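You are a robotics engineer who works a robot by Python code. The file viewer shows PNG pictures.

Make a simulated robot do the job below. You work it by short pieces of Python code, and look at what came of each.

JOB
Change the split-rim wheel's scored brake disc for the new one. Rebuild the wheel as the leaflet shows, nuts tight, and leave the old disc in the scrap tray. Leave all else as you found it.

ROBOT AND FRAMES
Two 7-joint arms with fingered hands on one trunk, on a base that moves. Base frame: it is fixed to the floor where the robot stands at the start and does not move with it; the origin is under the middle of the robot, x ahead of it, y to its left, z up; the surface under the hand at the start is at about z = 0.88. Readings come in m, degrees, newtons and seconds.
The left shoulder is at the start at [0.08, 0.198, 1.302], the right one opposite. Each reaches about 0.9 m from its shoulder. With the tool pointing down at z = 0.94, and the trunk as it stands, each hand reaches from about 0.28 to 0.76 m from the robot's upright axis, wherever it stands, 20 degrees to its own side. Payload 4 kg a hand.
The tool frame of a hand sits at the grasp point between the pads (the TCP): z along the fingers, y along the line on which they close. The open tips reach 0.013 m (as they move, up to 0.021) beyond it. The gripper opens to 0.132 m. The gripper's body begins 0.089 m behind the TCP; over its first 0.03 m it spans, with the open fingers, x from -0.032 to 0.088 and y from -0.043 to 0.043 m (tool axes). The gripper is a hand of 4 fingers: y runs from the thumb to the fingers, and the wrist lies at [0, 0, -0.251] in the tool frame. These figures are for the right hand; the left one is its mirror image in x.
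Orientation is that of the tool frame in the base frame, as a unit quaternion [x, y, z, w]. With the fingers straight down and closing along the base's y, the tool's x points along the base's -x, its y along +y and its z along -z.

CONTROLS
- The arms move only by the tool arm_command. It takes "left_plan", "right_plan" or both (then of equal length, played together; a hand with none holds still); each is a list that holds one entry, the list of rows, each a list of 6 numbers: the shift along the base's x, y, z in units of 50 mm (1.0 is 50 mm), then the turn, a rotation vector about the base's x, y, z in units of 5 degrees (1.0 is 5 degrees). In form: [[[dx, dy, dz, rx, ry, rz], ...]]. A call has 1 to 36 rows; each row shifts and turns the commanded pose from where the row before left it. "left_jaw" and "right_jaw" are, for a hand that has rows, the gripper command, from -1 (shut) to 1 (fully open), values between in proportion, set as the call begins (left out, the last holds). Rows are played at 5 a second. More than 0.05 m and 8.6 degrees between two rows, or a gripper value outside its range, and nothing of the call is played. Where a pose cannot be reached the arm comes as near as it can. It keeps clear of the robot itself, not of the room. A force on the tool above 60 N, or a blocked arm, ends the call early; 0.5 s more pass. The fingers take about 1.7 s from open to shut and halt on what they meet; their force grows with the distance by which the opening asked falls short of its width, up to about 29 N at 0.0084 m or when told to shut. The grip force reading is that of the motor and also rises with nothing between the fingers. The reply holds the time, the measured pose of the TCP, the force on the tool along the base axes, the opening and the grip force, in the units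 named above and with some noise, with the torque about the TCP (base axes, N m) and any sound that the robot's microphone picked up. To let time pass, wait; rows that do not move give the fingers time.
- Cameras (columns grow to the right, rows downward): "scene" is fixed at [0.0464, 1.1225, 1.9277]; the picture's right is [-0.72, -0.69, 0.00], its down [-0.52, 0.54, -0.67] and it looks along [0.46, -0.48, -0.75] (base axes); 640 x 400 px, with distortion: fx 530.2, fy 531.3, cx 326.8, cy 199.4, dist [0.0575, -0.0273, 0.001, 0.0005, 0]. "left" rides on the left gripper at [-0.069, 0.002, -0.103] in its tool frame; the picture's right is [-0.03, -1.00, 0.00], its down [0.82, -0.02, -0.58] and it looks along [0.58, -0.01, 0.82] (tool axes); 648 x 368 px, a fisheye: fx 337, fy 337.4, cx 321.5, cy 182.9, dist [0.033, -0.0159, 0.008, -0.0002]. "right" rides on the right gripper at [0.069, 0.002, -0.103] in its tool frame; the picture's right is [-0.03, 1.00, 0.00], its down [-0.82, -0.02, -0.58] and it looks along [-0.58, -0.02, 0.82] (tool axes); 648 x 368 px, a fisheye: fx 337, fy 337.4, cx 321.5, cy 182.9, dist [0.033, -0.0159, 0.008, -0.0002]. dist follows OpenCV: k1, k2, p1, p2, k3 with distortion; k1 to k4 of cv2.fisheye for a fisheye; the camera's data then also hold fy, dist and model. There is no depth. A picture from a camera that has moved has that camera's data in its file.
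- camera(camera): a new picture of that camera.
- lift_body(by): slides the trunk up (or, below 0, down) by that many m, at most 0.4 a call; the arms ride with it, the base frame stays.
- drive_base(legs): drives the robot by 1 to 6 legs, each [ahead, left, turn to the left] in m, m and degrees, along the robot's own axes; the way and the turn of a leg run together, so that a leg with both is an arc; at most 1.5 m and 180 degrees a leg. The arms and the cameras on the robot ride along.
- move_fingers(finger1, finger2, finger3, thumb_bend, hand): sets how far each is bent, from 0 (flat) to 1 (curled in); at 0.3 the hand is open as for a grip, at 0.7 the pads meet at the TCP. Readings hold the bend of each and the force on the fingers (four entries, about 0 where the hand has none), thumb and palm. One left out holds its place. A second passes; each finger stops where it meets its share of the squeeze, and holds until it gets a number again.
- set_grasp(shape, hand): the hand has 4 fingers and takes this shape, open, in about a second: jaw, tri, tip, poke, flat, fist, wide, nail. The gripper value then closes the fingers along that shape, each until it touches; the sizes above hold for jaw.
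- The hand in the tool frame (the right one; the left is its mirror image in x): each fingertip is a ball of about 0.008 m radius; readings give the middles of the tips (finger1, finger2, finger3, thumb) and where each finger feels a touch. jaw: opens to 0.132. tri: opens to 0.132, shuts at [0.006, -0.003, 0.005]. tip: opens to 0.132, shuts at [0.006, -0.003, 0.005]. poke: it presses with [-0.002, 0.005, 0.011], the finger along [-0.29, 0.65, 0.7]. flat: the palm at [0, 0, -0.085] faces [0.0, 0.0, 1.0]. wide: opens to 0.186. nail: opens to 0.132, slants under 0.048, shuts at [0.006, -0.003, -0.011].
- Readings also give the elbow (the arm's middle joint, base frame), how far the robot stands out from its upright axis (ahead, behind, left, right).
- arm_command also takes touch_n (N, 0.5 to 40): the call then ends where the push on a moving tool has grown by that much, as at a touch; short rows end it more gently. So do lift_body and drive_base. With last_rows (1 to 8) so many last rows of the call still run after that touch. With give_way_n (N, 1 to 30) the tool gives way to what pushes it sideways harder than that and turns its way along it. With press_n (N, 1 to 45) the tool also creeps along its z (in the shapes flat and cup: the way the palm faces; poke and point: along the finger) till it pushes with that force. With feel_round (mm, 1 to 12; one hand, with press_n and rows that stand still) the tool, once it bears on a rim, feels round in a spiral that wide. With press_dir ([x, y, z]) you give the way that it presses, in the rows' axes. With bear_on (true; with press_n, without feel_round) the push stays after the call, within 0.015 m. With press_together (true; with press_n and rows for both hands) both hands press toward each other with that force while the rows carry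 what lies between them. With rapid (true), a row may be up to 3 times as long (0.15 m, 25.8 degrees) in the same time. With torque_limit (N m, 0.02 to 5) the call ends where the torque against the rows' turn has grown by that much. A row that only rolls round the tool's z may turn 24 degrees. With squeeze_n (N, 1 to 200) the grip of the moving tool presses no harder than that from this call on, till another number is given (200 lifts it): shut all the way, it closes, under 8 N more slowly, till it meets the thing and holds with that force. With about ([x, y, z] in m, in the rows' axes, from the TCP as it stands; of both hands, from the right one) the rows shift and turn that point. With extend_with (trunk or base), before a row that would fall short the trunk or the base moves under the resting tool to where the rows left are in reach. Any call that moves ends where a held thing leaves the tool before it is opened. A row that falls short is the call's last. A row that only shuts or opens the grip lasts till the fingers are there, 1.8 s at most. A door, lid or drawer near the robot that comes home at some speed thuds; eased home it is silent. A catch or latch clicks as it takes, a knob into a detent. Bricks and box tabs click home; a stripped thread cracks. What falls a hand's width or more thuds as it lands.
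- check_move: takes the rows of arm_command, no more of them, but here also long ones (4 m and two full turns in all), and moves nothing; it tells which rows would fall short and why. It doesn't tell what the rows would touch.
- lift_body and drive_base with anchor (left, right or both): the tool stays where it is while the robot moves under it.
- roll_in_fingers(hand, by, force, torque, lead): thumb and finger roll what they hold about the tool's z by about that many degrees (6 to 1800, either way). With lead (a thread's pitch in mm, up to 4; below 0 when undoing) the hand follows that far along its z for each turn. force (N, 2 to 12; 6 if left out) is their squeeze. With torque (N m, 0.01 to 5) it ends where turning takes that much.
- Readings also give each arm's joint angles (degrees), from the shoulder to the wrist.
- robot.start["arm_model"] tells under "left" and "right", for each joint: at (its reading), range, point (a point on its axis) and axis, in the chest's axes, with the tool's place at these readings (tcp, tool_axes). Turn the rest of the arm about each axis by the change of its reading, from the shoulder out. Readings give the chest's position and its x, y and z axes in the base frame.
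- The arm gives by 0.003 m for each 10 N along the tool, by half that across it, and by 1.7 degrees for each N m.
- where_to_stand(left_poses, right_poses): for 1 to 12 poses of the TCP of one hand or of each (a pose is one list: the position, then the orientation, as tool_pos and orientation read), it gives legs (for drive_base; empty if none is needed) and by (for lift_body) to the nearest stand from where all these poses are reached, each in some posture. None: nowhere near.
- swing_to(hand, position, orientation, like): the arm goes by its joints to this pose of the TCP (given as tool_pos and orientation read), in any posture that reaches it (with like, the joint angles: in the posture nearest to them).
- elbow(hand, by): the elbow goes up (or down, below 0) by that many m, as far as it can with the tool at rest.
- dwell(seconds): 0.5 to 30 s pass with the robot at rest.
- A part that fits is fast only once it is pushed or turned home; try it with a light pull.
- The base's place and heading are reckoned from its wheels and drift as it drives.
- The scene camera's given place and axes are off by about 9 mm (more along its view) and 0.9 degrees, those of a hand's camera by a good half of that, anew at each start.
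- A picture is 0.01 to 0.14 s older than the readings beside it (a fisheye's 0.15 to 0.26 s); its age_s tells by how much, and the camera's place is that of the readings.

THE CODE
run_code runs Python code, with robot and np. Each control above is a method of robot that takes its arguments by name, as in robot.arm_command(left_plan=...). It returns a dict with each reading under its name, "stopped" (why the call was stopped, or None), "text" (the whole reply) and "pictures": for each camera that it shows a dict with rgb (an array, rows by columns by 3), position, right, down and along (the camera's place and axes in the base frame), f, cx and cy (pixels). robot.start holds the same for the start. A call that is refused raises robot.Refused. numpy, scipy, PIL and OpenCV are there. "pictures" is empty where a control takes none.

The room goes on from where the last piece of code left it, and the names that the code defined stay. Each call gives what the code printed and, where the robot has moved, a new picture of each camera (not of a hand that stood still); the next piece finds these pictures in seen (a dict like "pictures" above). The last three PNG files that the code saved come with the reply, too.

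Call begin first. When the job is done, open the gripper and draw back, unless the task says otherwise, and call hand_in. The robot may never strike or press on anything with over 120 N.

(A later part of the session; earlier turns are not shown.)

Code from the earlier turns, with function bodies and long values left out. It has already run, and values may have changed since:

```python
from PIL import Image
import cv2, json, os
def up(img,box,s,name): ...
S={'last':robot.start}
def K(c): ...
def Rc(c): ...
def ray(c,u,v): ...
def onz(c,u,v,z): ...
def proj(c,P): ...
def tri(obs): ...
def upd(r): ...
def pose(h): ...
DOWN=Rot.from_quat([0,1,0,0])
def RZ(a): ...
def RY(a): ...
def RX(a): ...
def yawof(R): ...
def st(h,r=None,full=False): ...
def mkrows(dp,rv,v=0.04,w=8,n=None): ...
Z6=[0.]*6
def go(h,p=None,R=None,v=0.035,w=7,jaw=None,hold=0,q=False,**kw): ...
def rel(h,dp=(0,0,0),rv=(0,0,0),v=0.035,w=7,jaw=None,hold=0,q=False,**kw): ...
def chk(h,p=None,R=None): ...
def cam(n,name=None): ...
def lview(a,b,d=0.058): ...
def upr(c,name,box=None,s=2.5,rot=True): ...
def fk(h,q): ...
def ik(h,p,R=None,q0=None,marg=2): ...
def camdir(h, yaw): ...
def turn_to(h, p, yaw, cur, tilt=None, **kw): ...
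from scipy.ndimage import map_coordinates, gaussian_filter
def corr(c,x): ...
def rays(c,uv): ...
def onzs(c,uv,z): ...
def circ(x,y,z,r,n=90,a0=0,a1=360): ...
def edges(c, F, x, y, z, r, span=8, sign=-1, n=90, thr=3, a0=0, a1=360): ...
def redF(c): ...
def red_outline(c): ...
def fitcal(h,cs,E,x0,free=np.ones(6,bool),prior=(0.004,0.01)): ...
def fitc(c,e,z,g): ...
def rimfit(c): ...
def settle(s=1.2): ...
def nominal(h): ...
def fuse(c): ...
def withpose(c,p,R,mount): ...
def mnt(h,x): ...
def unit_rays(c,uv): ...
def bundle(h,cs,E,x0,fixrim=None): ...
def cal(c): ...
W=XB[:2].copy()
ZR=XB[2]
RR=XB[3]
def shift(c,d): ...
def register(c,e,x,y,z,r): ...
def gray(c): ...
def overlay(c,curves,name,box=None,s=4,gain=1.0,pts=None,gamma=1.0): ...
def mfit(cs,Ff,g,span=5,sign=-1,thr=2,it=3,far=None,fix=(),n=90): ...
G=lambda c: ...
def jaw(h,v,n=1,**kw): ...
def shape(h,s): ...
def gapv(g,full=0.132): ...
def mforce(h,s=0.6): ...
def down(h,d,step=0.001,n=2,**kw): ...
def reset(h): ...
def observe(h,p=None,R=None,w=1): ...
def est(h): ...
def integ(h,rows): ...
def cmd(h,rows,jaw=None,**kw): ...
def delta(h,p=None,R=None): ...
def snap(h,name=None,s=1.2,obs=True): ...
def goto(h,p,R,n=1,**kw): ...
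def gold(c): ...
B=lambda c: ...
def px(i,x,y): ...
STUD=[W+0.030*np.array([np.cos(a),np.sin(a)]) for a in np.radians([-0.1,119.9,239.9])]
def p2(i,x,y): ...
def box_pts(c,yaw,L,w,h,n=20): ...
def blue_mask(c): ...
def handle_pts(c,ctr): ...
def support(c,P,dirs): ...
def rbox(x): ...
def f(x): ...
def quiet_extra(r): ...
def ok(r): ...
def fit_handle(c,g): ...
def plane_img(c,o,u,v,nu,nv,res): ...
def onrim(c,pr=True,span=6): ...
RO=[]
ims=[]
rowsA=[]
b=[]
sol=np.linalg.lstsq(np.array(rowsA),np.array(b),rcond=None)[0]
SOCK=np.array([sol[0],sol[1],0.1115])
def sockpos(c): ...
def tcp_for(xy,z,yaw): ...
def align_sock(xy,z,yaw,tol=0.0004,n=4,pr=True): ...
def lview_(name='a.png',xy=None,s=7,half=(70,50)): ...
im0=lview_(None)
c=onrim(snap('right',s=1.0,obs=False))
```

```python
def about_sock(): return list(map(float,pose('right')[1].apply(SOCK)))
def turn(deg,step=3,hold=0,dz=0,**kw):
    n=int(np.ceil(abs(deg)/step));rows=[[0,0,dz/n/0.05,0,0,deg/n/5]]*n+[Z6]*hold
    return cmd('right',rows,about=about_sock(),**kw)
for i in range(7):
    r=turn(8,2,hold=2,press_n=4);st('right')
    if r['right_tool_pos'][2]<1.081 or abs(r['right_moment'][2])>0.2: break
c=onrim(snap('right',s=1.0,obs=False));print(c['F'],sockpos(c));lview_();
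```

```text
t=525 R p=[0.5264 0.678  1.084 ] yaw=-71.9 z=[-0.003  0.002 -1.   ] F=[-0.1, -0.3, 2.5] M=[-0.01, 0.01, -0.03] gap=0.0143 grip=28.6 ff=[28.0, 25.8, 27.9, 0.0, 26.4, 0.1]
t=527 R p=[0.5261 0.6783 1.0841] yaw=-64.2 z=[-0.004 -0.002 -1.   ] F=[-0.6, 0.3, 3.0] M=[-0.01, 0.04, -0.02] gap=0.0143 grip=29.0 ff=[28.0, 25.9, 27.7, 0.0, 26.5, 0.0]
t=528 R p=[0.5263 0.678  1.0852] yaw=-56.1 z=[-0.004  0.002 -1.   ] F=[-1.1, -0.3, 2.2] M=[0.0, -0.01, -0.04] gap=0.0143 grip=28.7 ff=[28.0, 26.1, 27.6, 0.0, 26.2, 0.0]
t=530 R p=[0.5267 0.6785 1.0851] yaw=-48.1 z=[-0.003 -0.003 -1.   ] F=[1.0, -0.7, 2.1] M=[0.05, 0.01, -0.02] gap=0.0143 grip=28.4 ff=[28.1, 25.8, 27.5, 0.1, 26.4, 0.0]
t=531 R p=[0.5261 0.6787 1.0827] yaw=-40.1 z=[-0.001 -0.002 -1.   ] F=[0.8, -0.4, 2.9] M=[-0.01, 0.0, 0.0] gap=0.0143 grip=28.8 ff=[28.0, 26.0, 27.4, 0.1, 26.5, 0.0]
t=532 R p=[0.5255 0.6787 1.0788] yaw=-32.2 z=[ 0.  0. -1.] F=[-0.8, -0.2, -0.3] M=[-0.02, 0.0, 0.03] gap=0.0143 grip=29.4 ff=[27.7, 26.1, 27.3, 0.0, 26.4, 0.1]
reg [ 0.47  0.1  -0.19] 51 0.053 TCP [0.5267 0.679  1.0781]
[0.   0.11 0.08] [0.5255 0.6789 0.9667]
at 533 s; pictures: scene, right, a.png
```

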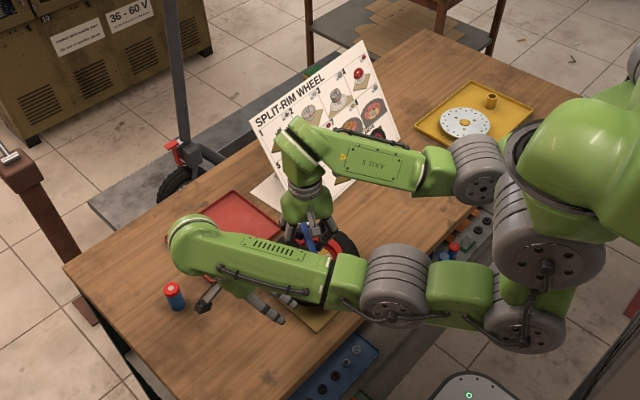

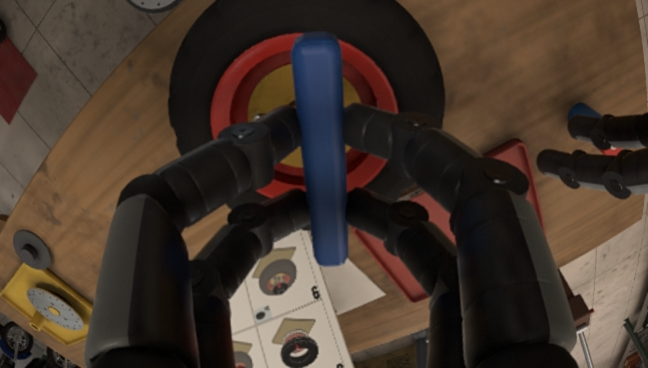

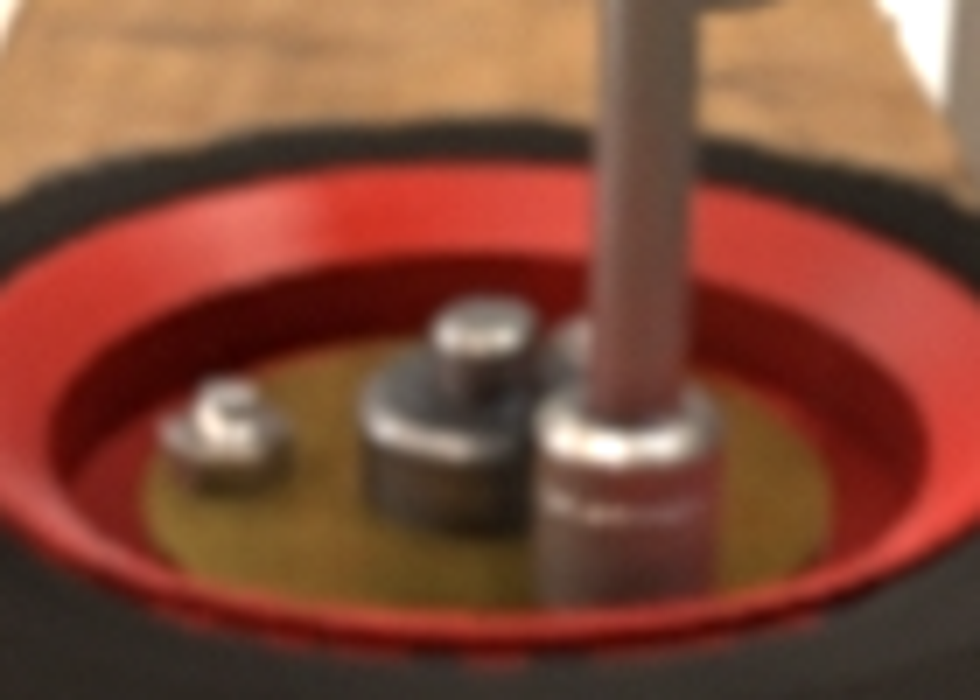

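```python
SOCK[2]=0.1107
def stt_():
    r=S['last'];p,R=pose('right');print(f"yaw={yawof(R):.1f} p={p} F={r['right_wrist_force']} M={r['right_moment']} gap={r['right_finger_gap']} ff={r['right_finger forces']} tipsy={[t[1] for t in r['right_fingertips']]}",r['stopped'] or '')
for i in range(12):
    r=turn(5,1.7,hold=1,press_n=3);stt_()
    if abs(r['right_moment'][2])>1.5 or r['stopped']: break
```

```text
yaw=-27.2 p=[0.5256 0.6786 1.0787] F=[-1.0, 1.2, 2.6] M=[0.0, 0.01, -0.09] gap=0.0143 ff=[28.5, 25.6, 27.8, 0.0, 25.9, 0.0] tipsy=[0.0096, 0.0122, -0.0131, -0.015] 
yaw=-22.5 p=[0.5252 0.6788 1.0788] F=[0.9, 0.8, 1.8] M=[0.03, -0.04, -0.14] gap=0.0142 ff=[29.0, 25.3, 28.4, 0.0, 25.5, 0.0] tipsy=[0.0102, 0.0122, -0.0131, -0.0143] 
yaw=-17.2 p=[0.5252 0.6791 1.0787] F=[-0.9, 0.4, 1.2] M=[-0.02, -0.02, -0.13] gap=0.014 ff=[29.5, 25.4, 28.0, 0.0, 26.8, 0.0] tipsy=[0.0102, 0.0122, -0.0131, -0.0143] 
yaw=-12.2 p=[0.5266 0.6794 1.0777] F=[-0.4, -0.8, 2.6] M=[-0.02, 0.02, -0.06] gap=0.014 ff=[29.5, 25.3, 27.9, 0.1, 27.2, 0.1] tipsy=[0.0102, 0.0122, -0.0131, -0.0143] 
yaw=-7.1 p=[0.5261 0.6791 1.0778] F=[0.1, -0.1, 1.8] M=[0.05, -0.07, -0.13] gap=0.014 ff=[29.5, 25.4, 27.9, 0.0, 26.6, 0.0] tipsy=[0.0102, 0.0122, -0.0131, -0.0143] 
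yaw=-2.4 p=[0.5263 0.6796 1.0777] F=[0.0, -0.1, 1.8] M=[0.0, -0.02, -0.12] gap=0.014 ff=[29.6, 25.3, 28.0, 0.1, 27.0, 0.1] tipsy=[0.0102, 0.0122, -0.0131, -0.0143] 
yaw=2.9 p=[0.5258 0.6796 1.0781] F=[0.5, 1.0, 0.2] M=[0.01, 0.04, -0.11] gap=0.014 ff=[29.5, 25.5, 27.6, 0.1, 27.1, 0.0] tipsy=[0.0102, 0.0122, -0.0131, -0.0143] 
yaw=7.7 p=[0.5258 0.6799 1.078 ] F=[0.2, 0.6, 2.7] M=[0.02, -0.02, -0.07] gap=0.0141 ff=[29.5, 25.4, 27.7, 0.0, 27.2, 0.1] tipsy=[0.0102, 0.0122, -0.0131, -0.0143] 
yaw=12.5 p=[0.5262 0.6801 1.0769] F=[-0.3, -0.8, 1.8] M=[0.01, -0.01, -0.06] gap=0.0141 ff=[29.4, 25.6, 27.8, 0.1, 27.5, 0.0] tipsy=[0.0102, 0.0122, -0.0131, -0.0143] 
yaw=17.8 p=[0.5254 0.678  1.0786] F=[0.1, 0.3, 1.3] M=[0.04, 0.03, -0.1] gap=0.014 ff=[29.7, 25.6, 27.6, 0.0, 26.8, 0.0] tipsy=[0.0102, 0.0122, -0.0131, -0.0143] 
yaw=22.6 p=[0.5252 0.6783 1.0786] F=[0.0, -0.7, 3.2] M=[-0.01, 0.04, -0.06] gap=0.0141 ff=[29.6, 25.7, 27.5, 0.1, 27.6, 0.0] tipsy=[0.0102, 0.0122, -0.0131, -0.0143] 
yaw=27.5 p=[0.5257 0.6819 1.0781] F=[0.1, -0.9, 2.1] M=[0.01, 0.04, -0.04] gap=0.0141 ff=[29.4, 25.6, 27.4, 0.1, 27.7, 0.0] tipsy=[0.0102, 0.0122, -0.0131, -0.0143]
at 546 s; pictures: scene, right
```

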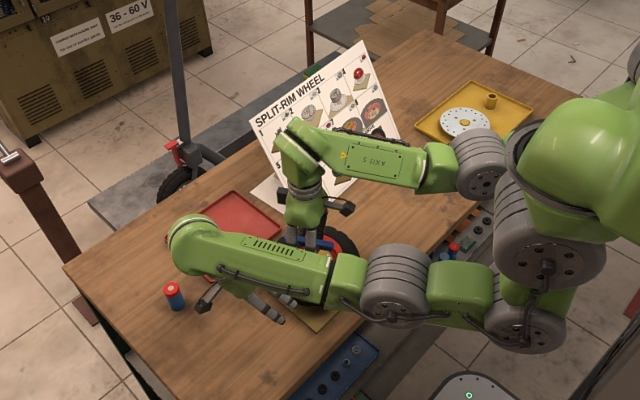

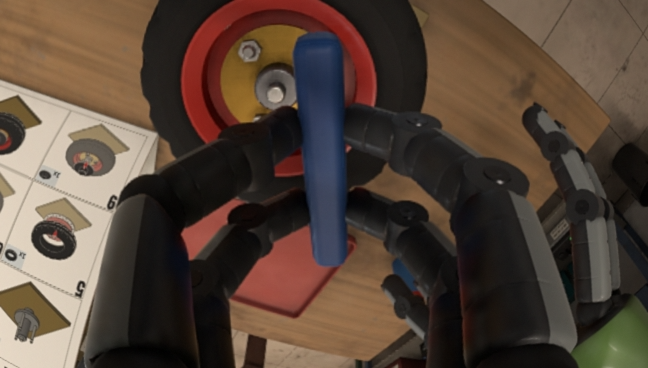

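```python
for i in range(5):
    r=turn(40,6,hold=1,press_n=2.5);stt_()
    if abs(r['right_moment'][2])>1.0 or r['stopped']: break
r=turn(-3,3,hold=2);stt_()
ok(rel('right',(0,0,0.006),v=0.002,hold=3));print(S['last']['right_mean force'])
ok(rel('right',(0,0,0.016),v=0.003,hold=3));print(S['last']['right_mean force'])
lview_();st('right',full=True)
```

```text
yaw=67.7 p=[0.5243 0.6801 1.0789] F=[-0.5, -0.8, 2.7] M=[-0.05, 0.01, 0.01] gap=0.0141 ff=[29.3, 26.0, 27.1, 0.1, 28.1, 0.1] tipsy=[0.0102, 0.0122, -0.0131, -0.0143] 
yaw=108.0 p=[0.5245 0.6787 1.0788] F=[-0.7, 0.5, 3.0] M=[-0.01, -0.01, 0.01] gap=0.0141 ff=[29.3, 25.8, 27.2, 0.0, 27.8, 0.1] tipsy=[0.0102, 0.0122, -0.0131, -0.0143] 
yaw=148.0 p=[0.5241 0.6777 1.0783] F=[-0.5, -0.4, 2.2] M=[-0.05, -0.01, 0.02] gap=0.0141 ff=[29.3, 26.0, 26.9, 0.0, 27.9, 0.0] tipsy=[0.0102, 0.0122, -0.0131, -0.0143] 
yaw=-172.0 p=[0.5238 0.6768 1.0791] F=[1.0, -0.2, 0.2] M=[-0.03, -0.03, 0.01] gap=0.0141 ff=[29.4, 25.8, 27.6, 0.0, 27.3, 0.0] tipsy=[0.0102, 0.0122, -0.0131, -0.0143] 
yaw=-131.9 p=[0.5247 0.6787 1.0781] F=[0.9, -0.6, 1.0] M=[-0.03, 0.0, -0.03] gap=0.0141 ff=[29.6, 26.0, 28.0, 0.0, 26.9, 0.1] tipsy=[0.0102, 0.0122, -0.0131, -0.0139] 
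yaw=-135.1 p=[0.5256 0.6774 1.0785] F=[-0.6, -0.2, 0.3] M=[-0.02, 0.03, -0.01] gap=0.0141 ff=[29.4, 25.9, 27.8, 0.0, 26.9, 0.0] tipsy=[0.0102, 0.0122, -0.0131, -0.0139] 
t=558 R p=[0.5245 0.6792 1.0841] yaw=-135.1 z=[ 0.  0. -1.] F=[0.3, -1.2, 0.2] M=[-0.07, -0.07, -0.01] gap=0.0141 grip=28.7 ff=[29.6, 25.9, 27.6, 0.0, 27.1, 0.0]
[0.23, -0.73, -0.56]
t=560 R p=[0.5242 0.6779 1.101 ] yaw=-135.0 z=[-0.003  0.003 -1.   ] F=[0.4, -0.6, -1.2] M=[0.0, 0.01, 0.0] gap=0.0141 grip=28.9 ff=[29.2, 25.7, 27.8, 0.0, 27.2, 0.0]
[0.13, 0.06, -1.26]
t=560 R p=[0.5242 0.6779 1.101 ] yaw=-135.0 z=[-0.003  0.003 -1.   ] F=[0.4, -0.6, -1.2] M=[0.0, 0.01, 0.0] gap=0.0141 grip=28.9 ff=[29.2, 25.7, 27.8, 0.0, 27.2, 0.0] q=[-47.4, 31.7, 59.0, 13.3, 132.6, 130.8, -135.7] elb=[0.3111, 0.4522, 1.3135] tips=[[0.0184, 0.0102, 0.0047], [-0.0175, 0.0122, 0.004], [-0.0183, -0.0131, 0.0041], [0.0185, -0.0139, 0.0036]] bend=[0.69, 0.68, 0.68, 0.65]
at 560 s; pictures: scene, right, a.png
```

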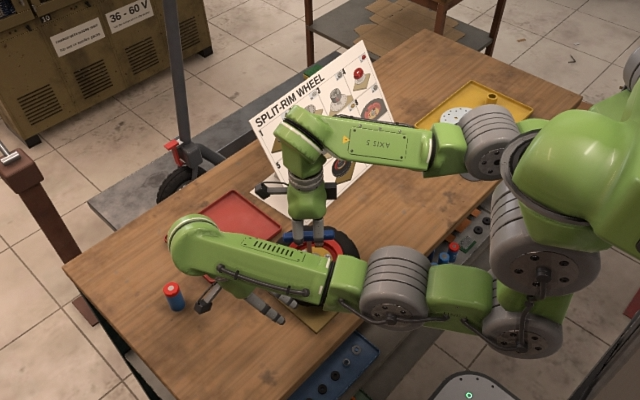

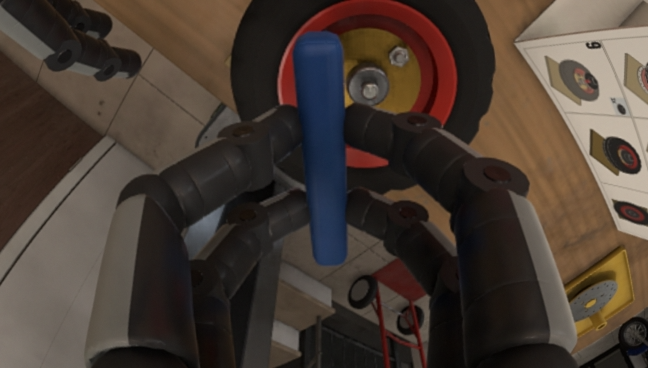

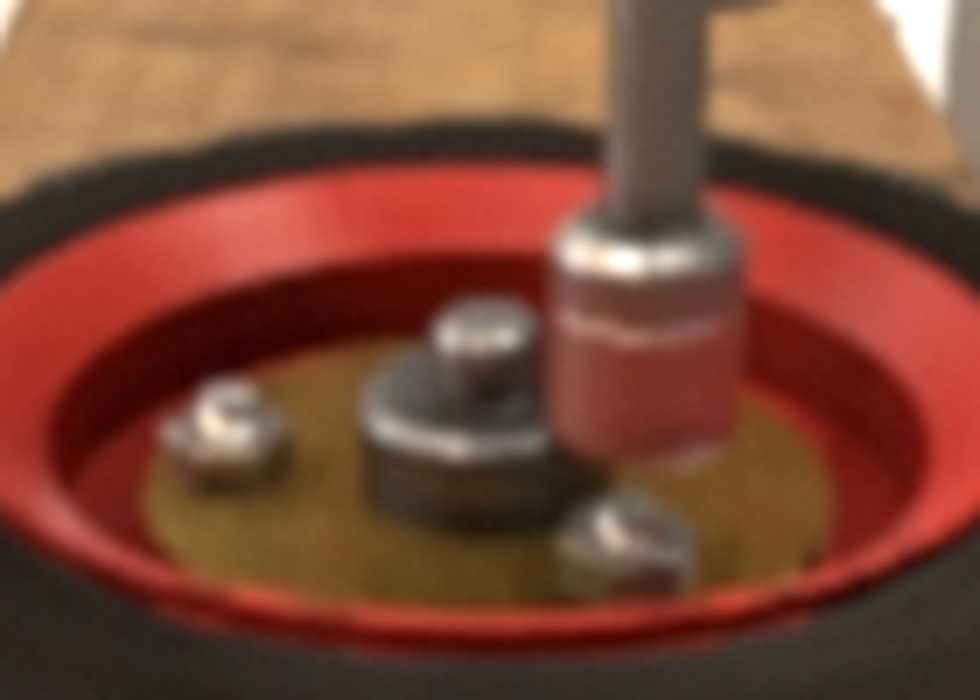

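```python
YAW={'right':225.}
def curyaw():
    y=yawof(pose('right')[1]);q7=S['last']['right_joint angles'][6];q1=S['last']['right_joint angles'][0]
    g=-q7-q1+40  # rough unwrapped yaw from the joints
    return y+360*np.round((g-y)/360)
def spin_free(to):
    d=to-curyaw()
    if abs(d)<1: return
    n=int(np.ceil(abs(d)/20));ok(cmd('right',[[0,0,0,0,0,d/n/5]]*n)) if False else None
    n=int(np.ceil(abs(d)/8.5));rows=[[0,0,0,0,0,d/n/5]]*n
    while rows: ok(cmd('right',rows[:36]));rows=rows[36:]
def zsock(): return pose('right')[0][2]-SOCK[2]
def seat(sign,zseat,press=3.5,maxdeg=80,pr=True):
    r=cmd('right',[Z6]*7,press_n=press);z0=zsock();d=0
    while zsock()>zseat and d<maxdeg:
        r=turn(sign*8,2,hold=2,press_n=press);d+=8
    if pr: print(f'  seat: first z {z0:.4f}, turned {d}, now z {zsock():.4f} yaw {curyaw():.0f} F {r["right_wrist_force"]}')
    return zsock()<=zseat
def undo_stroke(k,y0=-78,y1=228,zh=1.097,zseat=0.9705):
    spin_free(y0);align_sock(STUD[k],zh,y0,tol=0.0007,n=3,pr=False)
    if not seat(1,zseat): print('NOT SEATED');return False
    while curyaw()<y1-1:
        r=turn(min(104,y1-curyaw()),8,press_n=2.5)
        print(f"   yaw {curyaw():.0f} zs {zsock():.4f} F {r['right_wrist_force']} M {r['right_moment']}")
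        if r['stopped'] or abs(r['right_moment'][2])>0.6: return False
    turn(-4,4,hold=1)
    r=ok(rel('right',(0,0,zh+0.003-pose('right')[0][2]),v=0.003,hold=2,q=True));return True
def nutview(k,s=10):
    cl=snap('left',s=0);u,v=proj(cl,[[*STUD[k],0.982]])[0]
    return overlay(cl,[],None,(u-22,v-24,u+22,v+28),s,gain=1.4)[::-1,::-1]
print(curyaw());ims=[nutview(1)]
for i in range(2):
    if not undo_stroke(1): break
    ims.append(nutview(1))
Image.fromarray(np.hstack(ims)).save('a.png')
```

```text
225.028225297635
  seat: first z 0.9767, turned 8, now z 0.9684 yaw -70 F [0.6, -0.3, -0.6]
   yaw 34 zs 0.9683 F [-0.4, 1.6, 0.8] M [0.07, 0.01, -0.05]
   yaw 138 zs 0.9688 F [-0.5, -0.3, 1.3] M [-0.01, 0.03, -0.03]
   yaw 228 zs 0.9673 F [-0.2, -1.1, 0.3] M [0.03, -0.03, 0.01]
  seat: first z 0.9764, turned 8, now z 0.9684 yaw -70 F [0.3, 0.3, -0.6]
   yaw 34 zs 0.9675 F [1.1, 1.0, 2.6] M [0.1, -0.06, -0.03]
   yaw 138 zs 0.9672 F [0.2, 1.4, 0.6] M [0.06, 0.0, 0.0]
   yaw 228 zs 0.9685 F [-0.1, -0.4, 0.8] M [0.04, -0.05, -0.02]
at 617 s; pictures: scene, a.png
```

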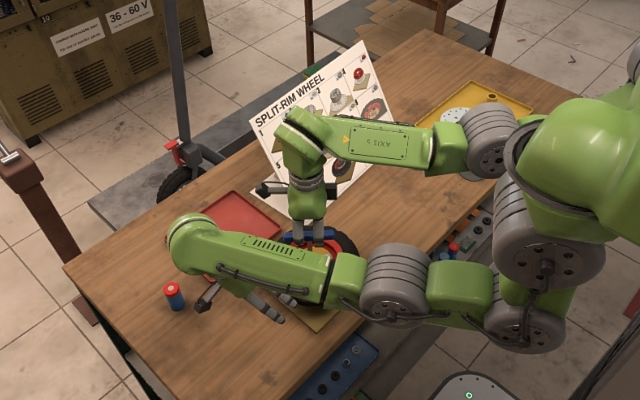

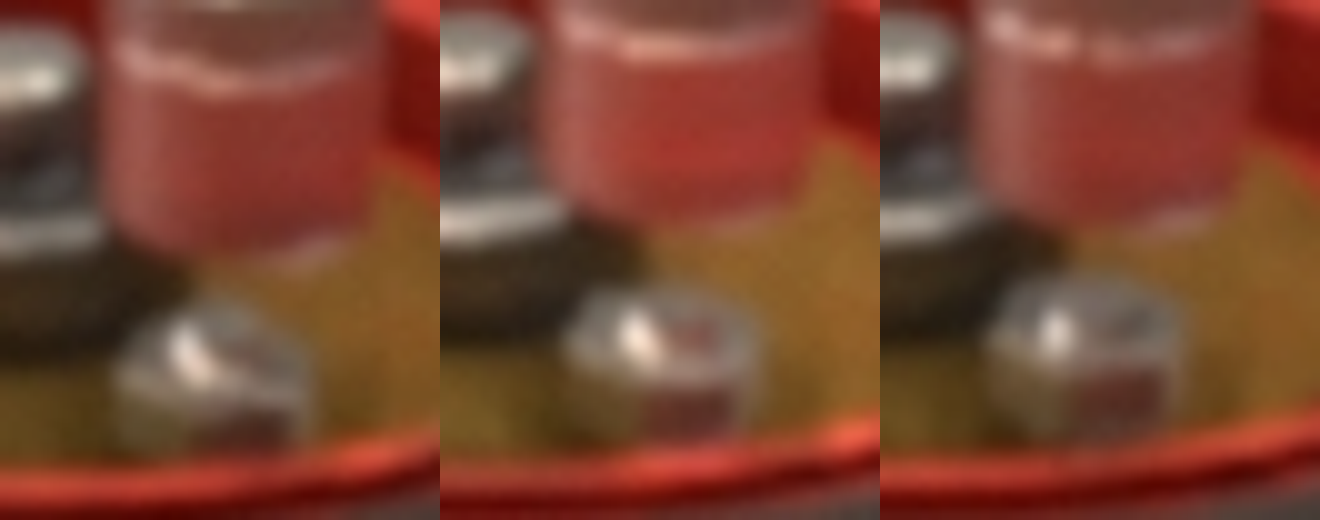

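```python
ims=[]
for i,zs in enumerate([0.9725,0.9735,0.9745]):
    if not undo_stroke(1,y0=-74,zh=1.099,zseat=zs): break
    ims.append(nutview(1));print(S['last']['right_mean force'] if 'right_mean force' in S['last'] else '')
Image.fromarray(np.hstack(ims)).save('a.png')
```

```text
seat: first z 0.9756, turned 8, now z 0.9721 yaw -66 F [0.4, 0.1, -0.1]
   yaw 38 zs 0.9687 F [0.3, 0.1, 0.2] M [0.03, 0.03, 0.0]
   yaw 142 zs 0.9677 F [0.5, -0.3, -0.3] M [-0.07, 0.03, -0.05]
   yaw 228 zs 0.9668 F [0.8, -1.0, 0.1] M [0.01, -0.09, -0.06]
[0.23, 0.08, -1.48]
  seat: first z 0.9775, turned 8, now z 0.9719 yaw -66 F [0.1, 0.3, 0.4]
   yaw 38 zs 0.9673 F [-0.6, 1.1, 1.3] M [0.03, -0.01, -0.01]
   yaw 142 zs 0.9671 F [0.3, -0.4, 2.7] M [0.0, -0.02, -0.04]
   yaw 228 zs 0.9683 F [0.5, -0.6, 1.5] M [0.0, -0.07, 0.01]
[0.28, 0.2, -0.39]
  seat: first z 0.9770, turned 8, now z 0.9685 yaw -66 F [0.3, 1.3, -0.6]
   yaw 38 zs 0.9682 F [-0.3, 0.1, 1.4] M [0.01, -0.03, -0.04]
   yaw 142 zs 0.9674 F [0.3, -0.4, 1.4] M [-0.01, -0.06, -0.01]
   yaw 228 zs 0.9684 F [1.0, 0.8, 1.2] M [0.01, -0.06, 0.01]
[-0.14, -0.1, -1.34]
at 694 s; pictures: scene, a.png
```

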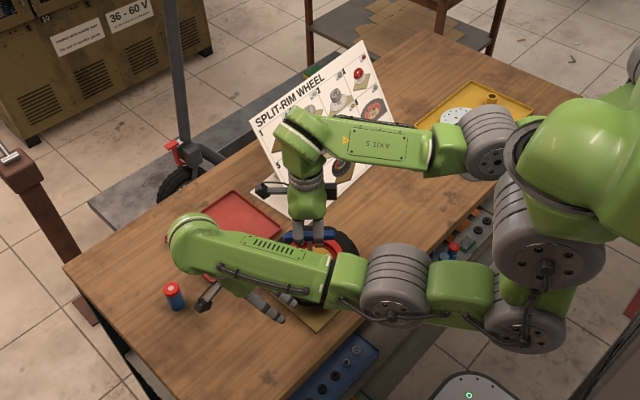

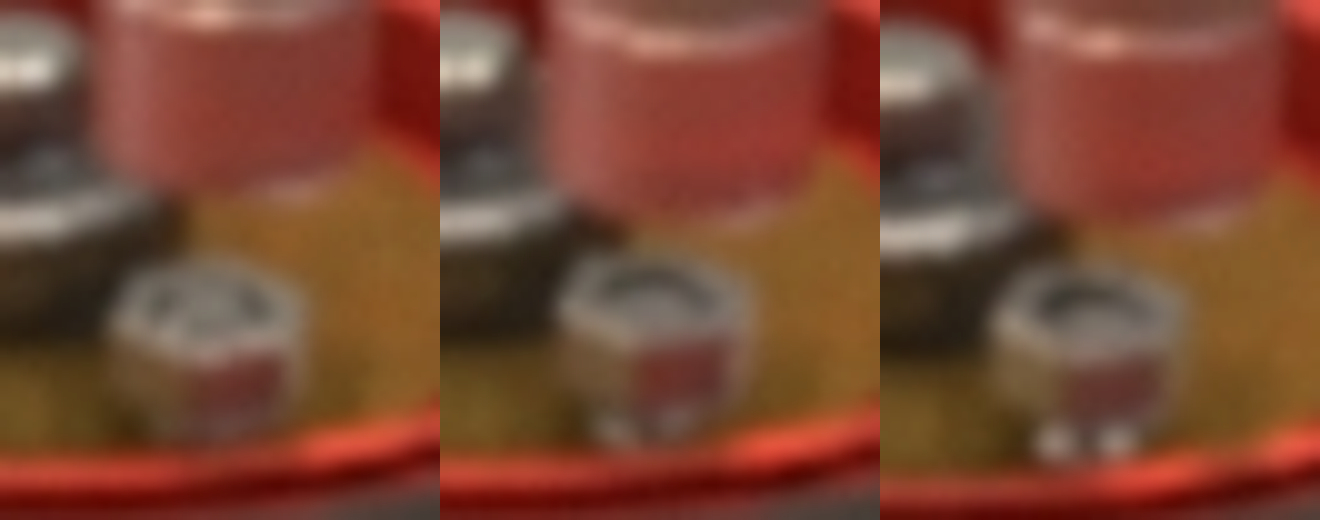

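```python
def hexpts(xy,z,a,r=0.0075,n=5):
    V=[np.array([xy[0]+r*np.cos(np.radians(a+60*i)),xy[1]+r*np.sin(np.radians(a+60*i)),z]) for i in range(7)]
    return np.array([V[i]+(V[i+1]-V[i])*t/n for i in range(6) for t in range(n)])
def zoom(c,P,half=22,s=10,curves=(),gain=1.4,flip=False):
    u,v=proj(c,[P])[0];u=int(round(u));v=int(round(v));im=overlay(c,list(curves),None,(u-half,v-half,u+half,v+half),s,gain=gain)
    return im[::-1,::-1] if flip else im
ok(rel('right',(0,0,0.006),q=True));spin_free(0)
ok(go('right',[0.495,0.645,1.108],DOWN,q=True))
c=onrim(snap('right'));cl=onrim(snap('left',s=0))
ims=[zoom(cc,[*STUD[1],0.977],20,14,[hexpts(STUD[1],z,14) for z in zz],flip=True) for cc in (c,cl) for zz in ([],[0.980])]
Image.fromarray(np.vstack([np.hstack(ims[:2]),np.hstack(ims[2:])])).save('a.png')
```

```text
reg [ 0.35  0.01 -0.35] 46 0.094 TCP [0.4976 0.6467 1.1093]
reg [ 1.54 -1.02 -1.59] 85 0.177 TCP [0.5439 0.798  1.0286]
at 703 s; pictures: scene, right, a.png
```

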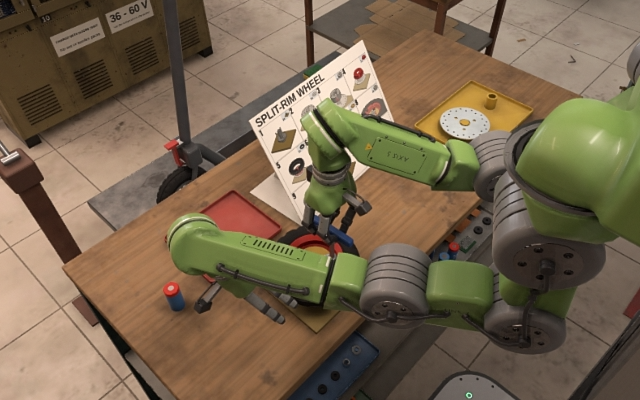

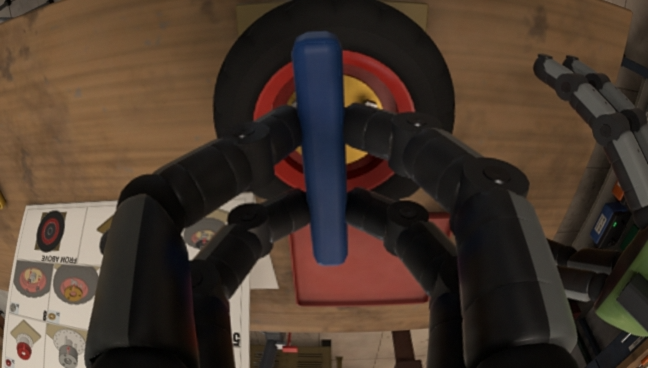

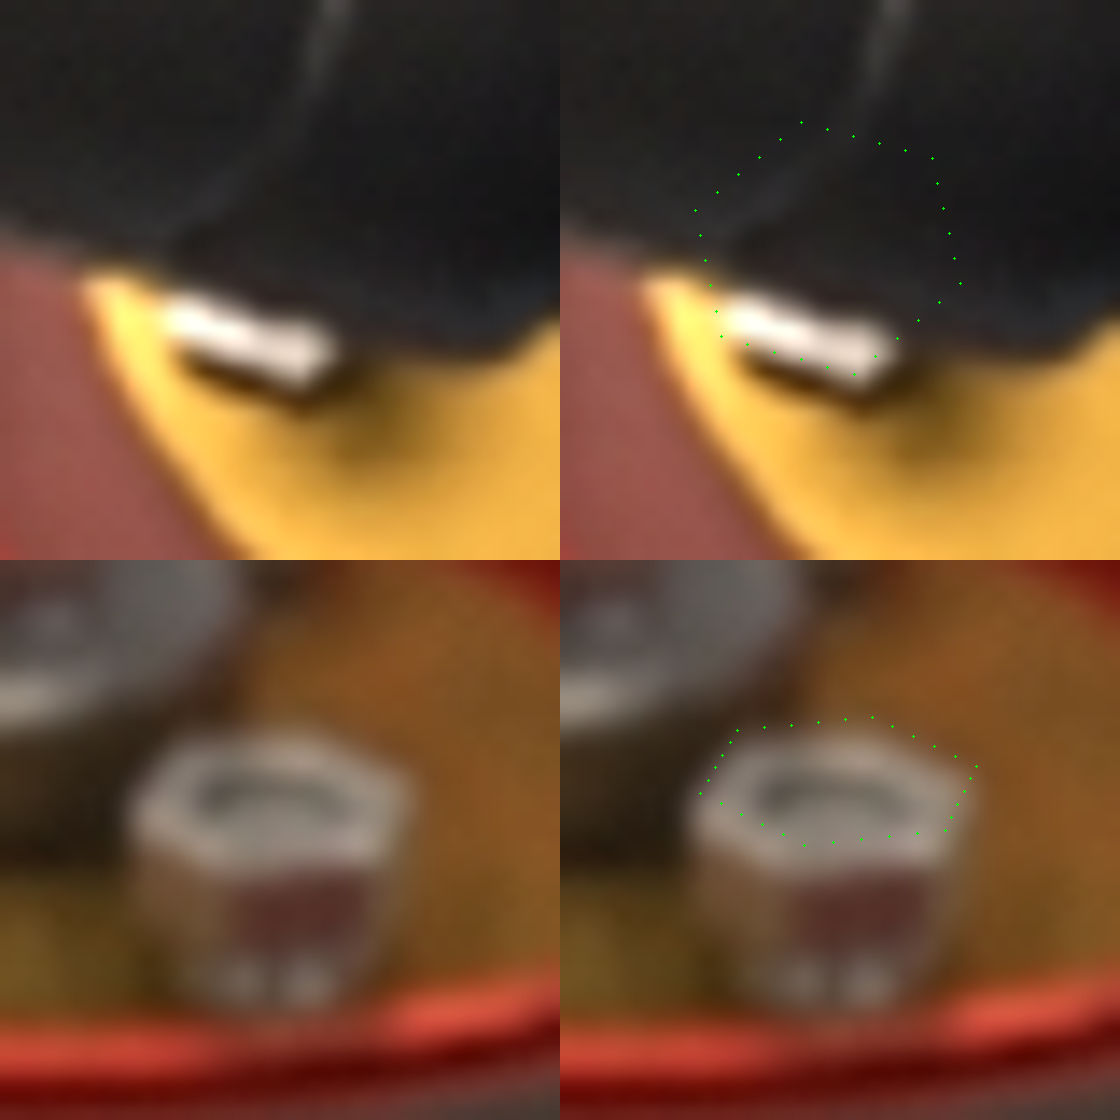

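```python
def nutview(k,s=12,zs=(0.974,0.979,0.984)):
    cl=onrim(snap('left',s=0),pr=False);o=np.array([*STUD[k],0.979]);d=o-cl['position'];d/=np.linalg.norm(d);u=np.cross(d,[0,0,1]);u/=np.linalg.norm(u);v=np.cross(d,u)
    im=plane_img(cl,o,u,v,360,480,0.00007);im=np.clip(im*1.4,0,255).astype(np.uint8)
    for z in zs:
        y=int(round(239.5+((np.array([0,0,z-0.979])@v)/0.00007)));im[y,:25]=(0,255,0);im[y,-25:]=(0,255,0)
    return im
ims=[nutview(1)]
ok(go('right',[*STUD[1],1.105],DOWN,q=True))
for i in range(2):
    if not undo_stroke(1,y0=-74,zh=1.100,zseat=0.974): break
    ims.append(nutview(1))
Image.fromarray(np.hstack(ims)).save('a.png')
```

```text
seat: first z 0.9785, turned 80, now z 0.9792 yaw 6 F [0.4, 0.1, 3.5]
NOT SEATED
at 728 s; pictures: scene, right, a.png
```

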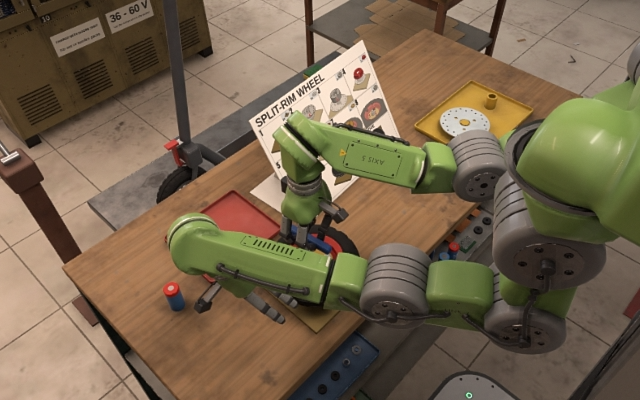

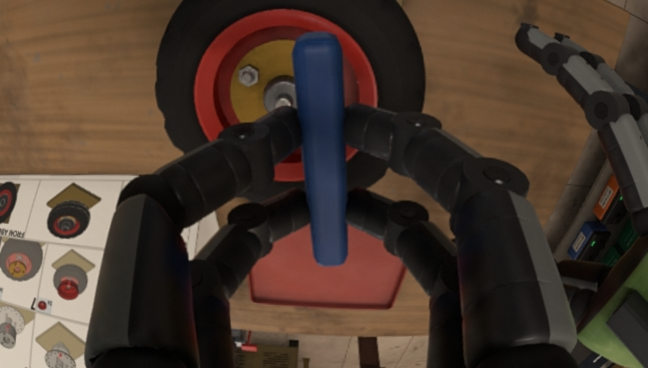

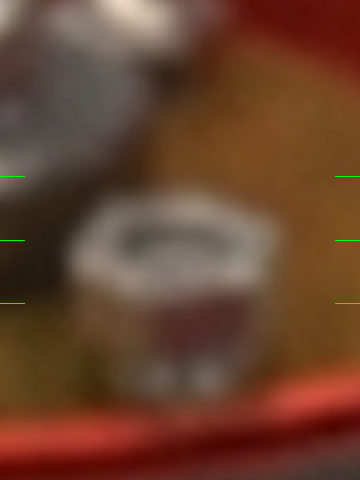

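```python
c=onrim(snap('right',obs=False));print(sockpos(c),STUD[1])
ims=[nutview(1)]
ok(rel('right',(0,0,0.015),v=0.003,hold=2));ims.append(nutview(1))
ok(go('right',[0.545,0.635,1.108],DOWN,q=True))
c=onrim(snap('right'));ims.append(nutview(1))
ims.append(zoom(c,[*STUD[1],0.977],20,12,[hexpts(STUD[1],0.979,14)],flip=True))
Image.fromarray(np.hstack(ims)).save('a.png')
```

```text
reg [-0.77  0.08 -0.02] 63 0.048 TCP [0.5257 0.6796 1.0895]
[0.5244 0.6785 0.9788] [0.5256 0.6787]
t=730 R p=[0.5259 0.6802 1.1031] yaw=5.6 z=[-0.006 -0.002 -1.   ] F=[0.1, 0.3, -0.7] M=[-0.02, -0.02, -0.02] gap=0.014 grip=29.8 ff=[28.7, 26.4, 27.5, 0.1, 27.6, 0.0]
reg [ 0.22 -0.06 -0.29] 42 0.056 TCP [0.5448 0.635  1.106 ]
at 733 s; pictures: scene, right, a.png
```

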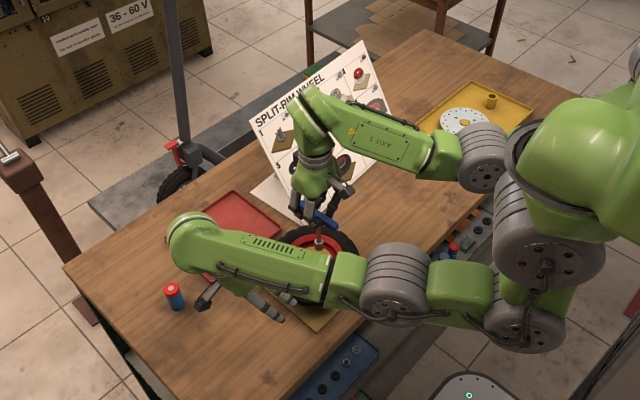

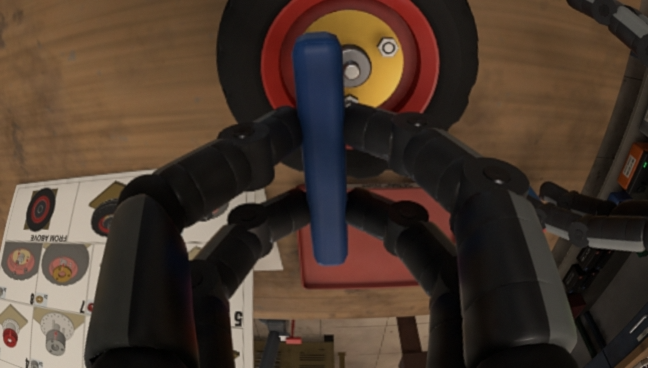

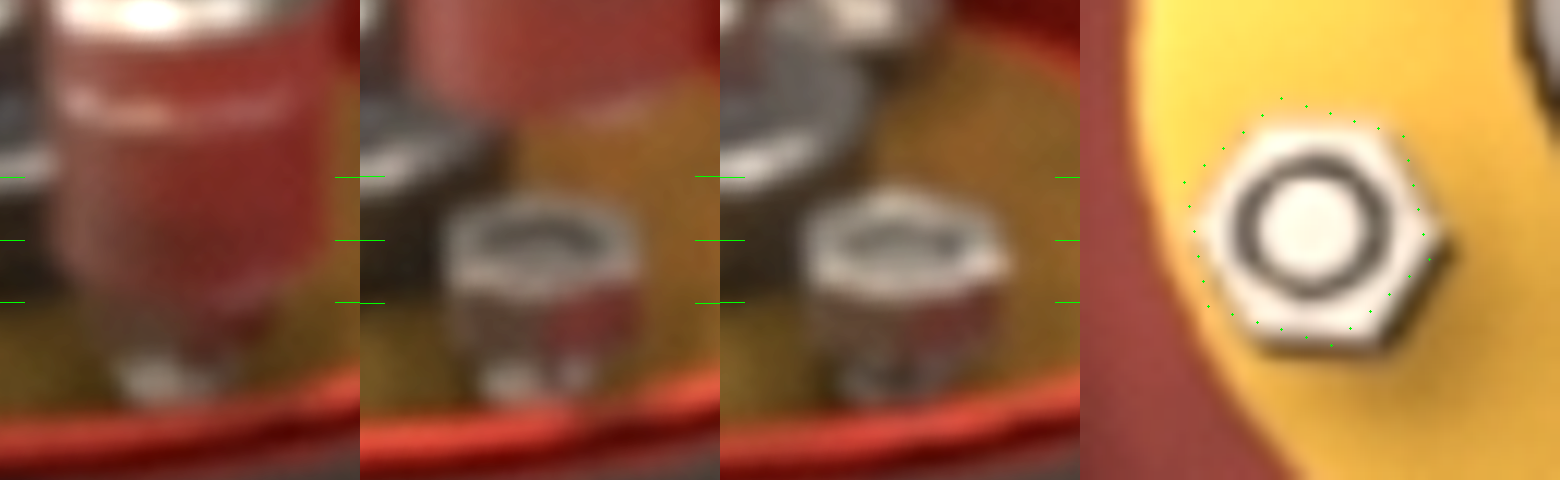

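```python
def undo_stroke(k,y0=-76,y1=228,zh=1.097,zseat=0.9705,first=False):
    for attempt in range(3):
        spin_free(y0);align_sock(STUD[k],zh,y0,tol=0.0006,n=4,pr=False)
        if seat(1,zseat,maxdeg=24 if attempt<2 else 72): break
        y0=curyaw();y0=y0-60 if y0>-20 else y0
        ok(rel('right',(0,0,zh-pose('right')[0][2]),v=0.003,q=True))
    else:
        print('NOT SEATED');return None
    ys=curyaw();log=[]
    while curyaw()<y1-1:
        slow=first and curyaw()<ys+50
        r=turn(10 if slow else min(104,y1-curyaw()),2 if slow else 8,press_n=2.5)
        log.append(f"{curyaw():.0f}:{r['right_moment'][2]}")
        if r['stopped'] or abs(r['right_moment'][2])>0.8: print(log);return None
    print('   ',' '.join(log),f'zs {zsock():.4f}')
    turn(-4,4,hold=1)
    r=ok(rel('right',(0,0,zh+0.003-pose('right')[0][2]),v=0.003,hold=2,q=True));return y1-y0
def undo_nut(k):
    tot=0;ims=[nutview(k)];i=0
    ok(go('right',[*STUD[k],1.108],DOWN,q=True))
    while tot<1600:
        top=min(0.974+tot/360*0.00125,0.979)
        d=undo_stroke(k,y0=-32 if i==0 else -76,zh=top+SOCK[2]+0.008,zseat=top-0.004,first=(i==0))
        if d is None: break
        tot+=d-4;i+=1;ims.append(nutview(k));print('total',tot)
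    ok(rel('right',(0,0,1.108-pose('right')[0][2]),q=True));spin_free(0)
    Image.fromarray(np.hstack([im[:,40:-40] for im in ims])).save('a.png')
undo_nut(0)
```

```text
seat: first z 0.9738, turned 24, now z 0.9735 yaw -8 F [0.5, 1.0, 2.7]
  seat: first z 0.9734, turned 24, now z 0.9736 yaw -43 F [-1.3, 0.6, 0.3]
  seat: first z 0.9751, turned 8, now z 0.9699 yaw -36 F [0.8, 0.8, -0.7]
    -26:-0.12 -16:-0.15 -6:-0.08 4:-0.08 14:-0.11 119:-0.03 223:-0.01 228:-0.03 zs 0.9675
total 267.32607972483885
  seat: first z 0.9736, turned 8, now z 0.9681 yaw -68 F [-0.5, 0.7, 1.9]
    36:0.0 140:-0.02 228:-0.04 zs 0.9695
total 567.3260797248388
  seat: first z 0.9712, turned 0, now z 0.9712 yaw -76 F [0.3, -0.3, -0.5]
    28:0.01 132:-0.01 228:-0.01 zs 0.9676
total 867.3260797248388
  seat: first z 0.9733, turned 8, now z 0.9684 yaw -68 F [-1.1, 0.6, -0.2]
    36:-0.04 140:-0.02 228:-0.04 zs 0.9679
total 1167.3260797248388
  seat: first z 0.9758, turned 8, now z 0.9681 yaw -68 F [-1.5, 0.8, -0.5]
    36:-0.02 140:-0.04 228:0.02 zs 0.9668
total 1467.3260797248388
  seat: first z 0.9777, turned 8, now z 0.9680 yaw -68 F [-0.7, 0.0, -0.8]
    36:0.0 140:-0.05 228:0.03 zs 0.9671
total 1767.3260797248388
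at 920 s; pictures: scene, right, left, a.png
```

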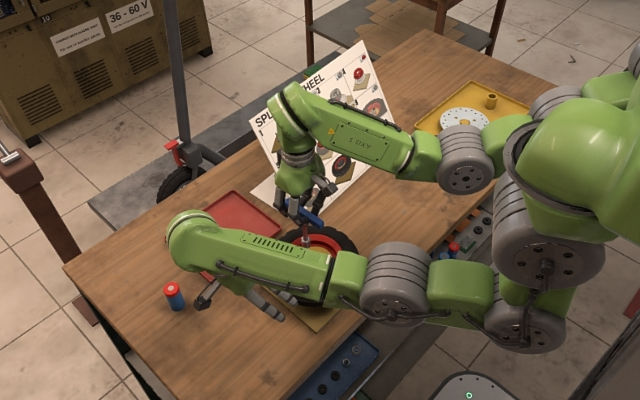

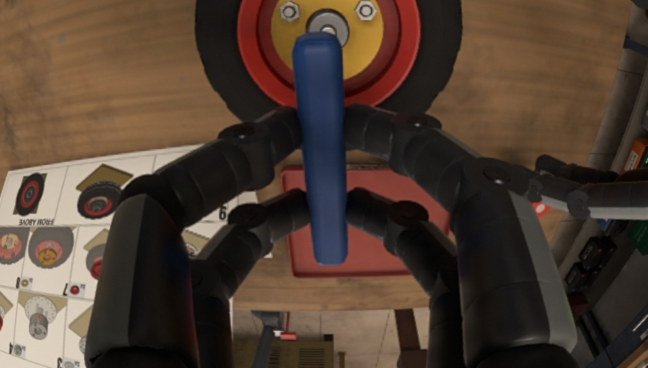

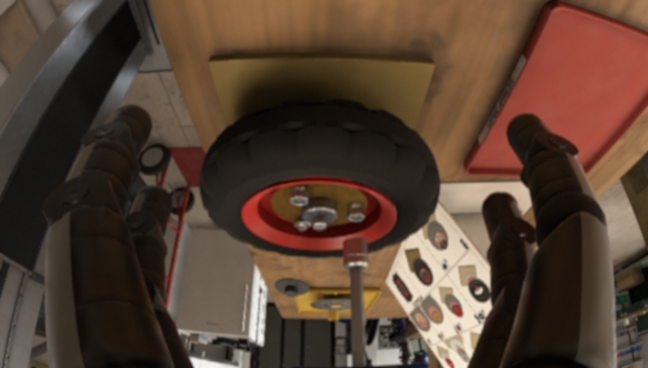

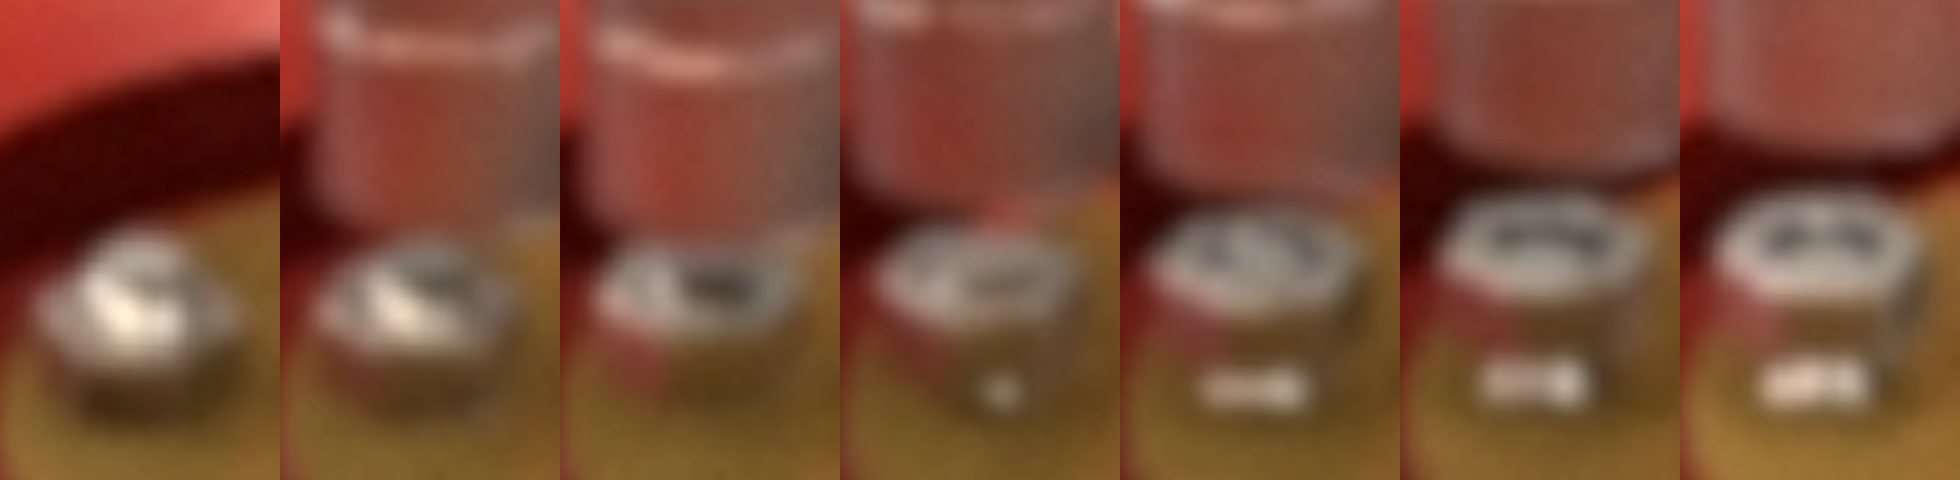

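```python
print(S['last']['chest position'],S['last']['robot x, y, heading']);st('left')
undo_nut(2)
```

```text
[0.064, 0.4671, 1.4323] [0.0591, 0.4632, -0.7]
t=920 L p=[0.5442 0.7995 1.0378] yaw=89.9 z=[ 0.001 -0.379 -0.925] F=[-0.6, 0.1, -0.2] M=[-0.03, 0.0, 0.04] gap=0.1321 grip=0.1 ff=[0.0, 0.1, 0.1, 0.0, 0.1, 0.0]
  seat: first z 0.9729, turned 8, now z 0.9683 yaw -25 F [0.9, -0.9, 2.0]
    -15:-0.12 -5:-0.08 6:-0.11 16:-0.09 26:-0.16 130:0.0 228:-0.01 zs 0.9685
total 256
  seat: first z 0.9725, turned 8, now z 0.9679 yaw -68 F [-0.3, -1.4, 2.3]
    36:-0.03 140:-0.06 228:-0.03 zs 0.9679
total 556
  seat: first z 0.9713, turned 0, now z 0.9713 yaw -76 F [0.6, 0.1, -1.4]
    28:0.02 132:-0.04 228:0.0 zs 0.9680
total 856
  seat: first z 0.9728, turned 0, now z 0.9728 yaw -76 F [0.2, 0.9, -0.9]
    28:-0.03 132:0.03 228:-0.02 zs 0.9675
total 1156
  seat: first z 0.9747, turned 8, now z 0.9679 yaw -68 F [0.6, 0.9, 0.2]
    36:0.0 140:0.01 228:-0.01 zs 0.9676
total 1456
  seat: first z 0.9746, turned 0, now z 0.9746 yaw -76 F [0.6, -0.2, -1.5]
    28:0.0 131:0.01 228:0.0 zs 0.9678
total 1756
at 1085 s; pictures: scene, right, a.png
```

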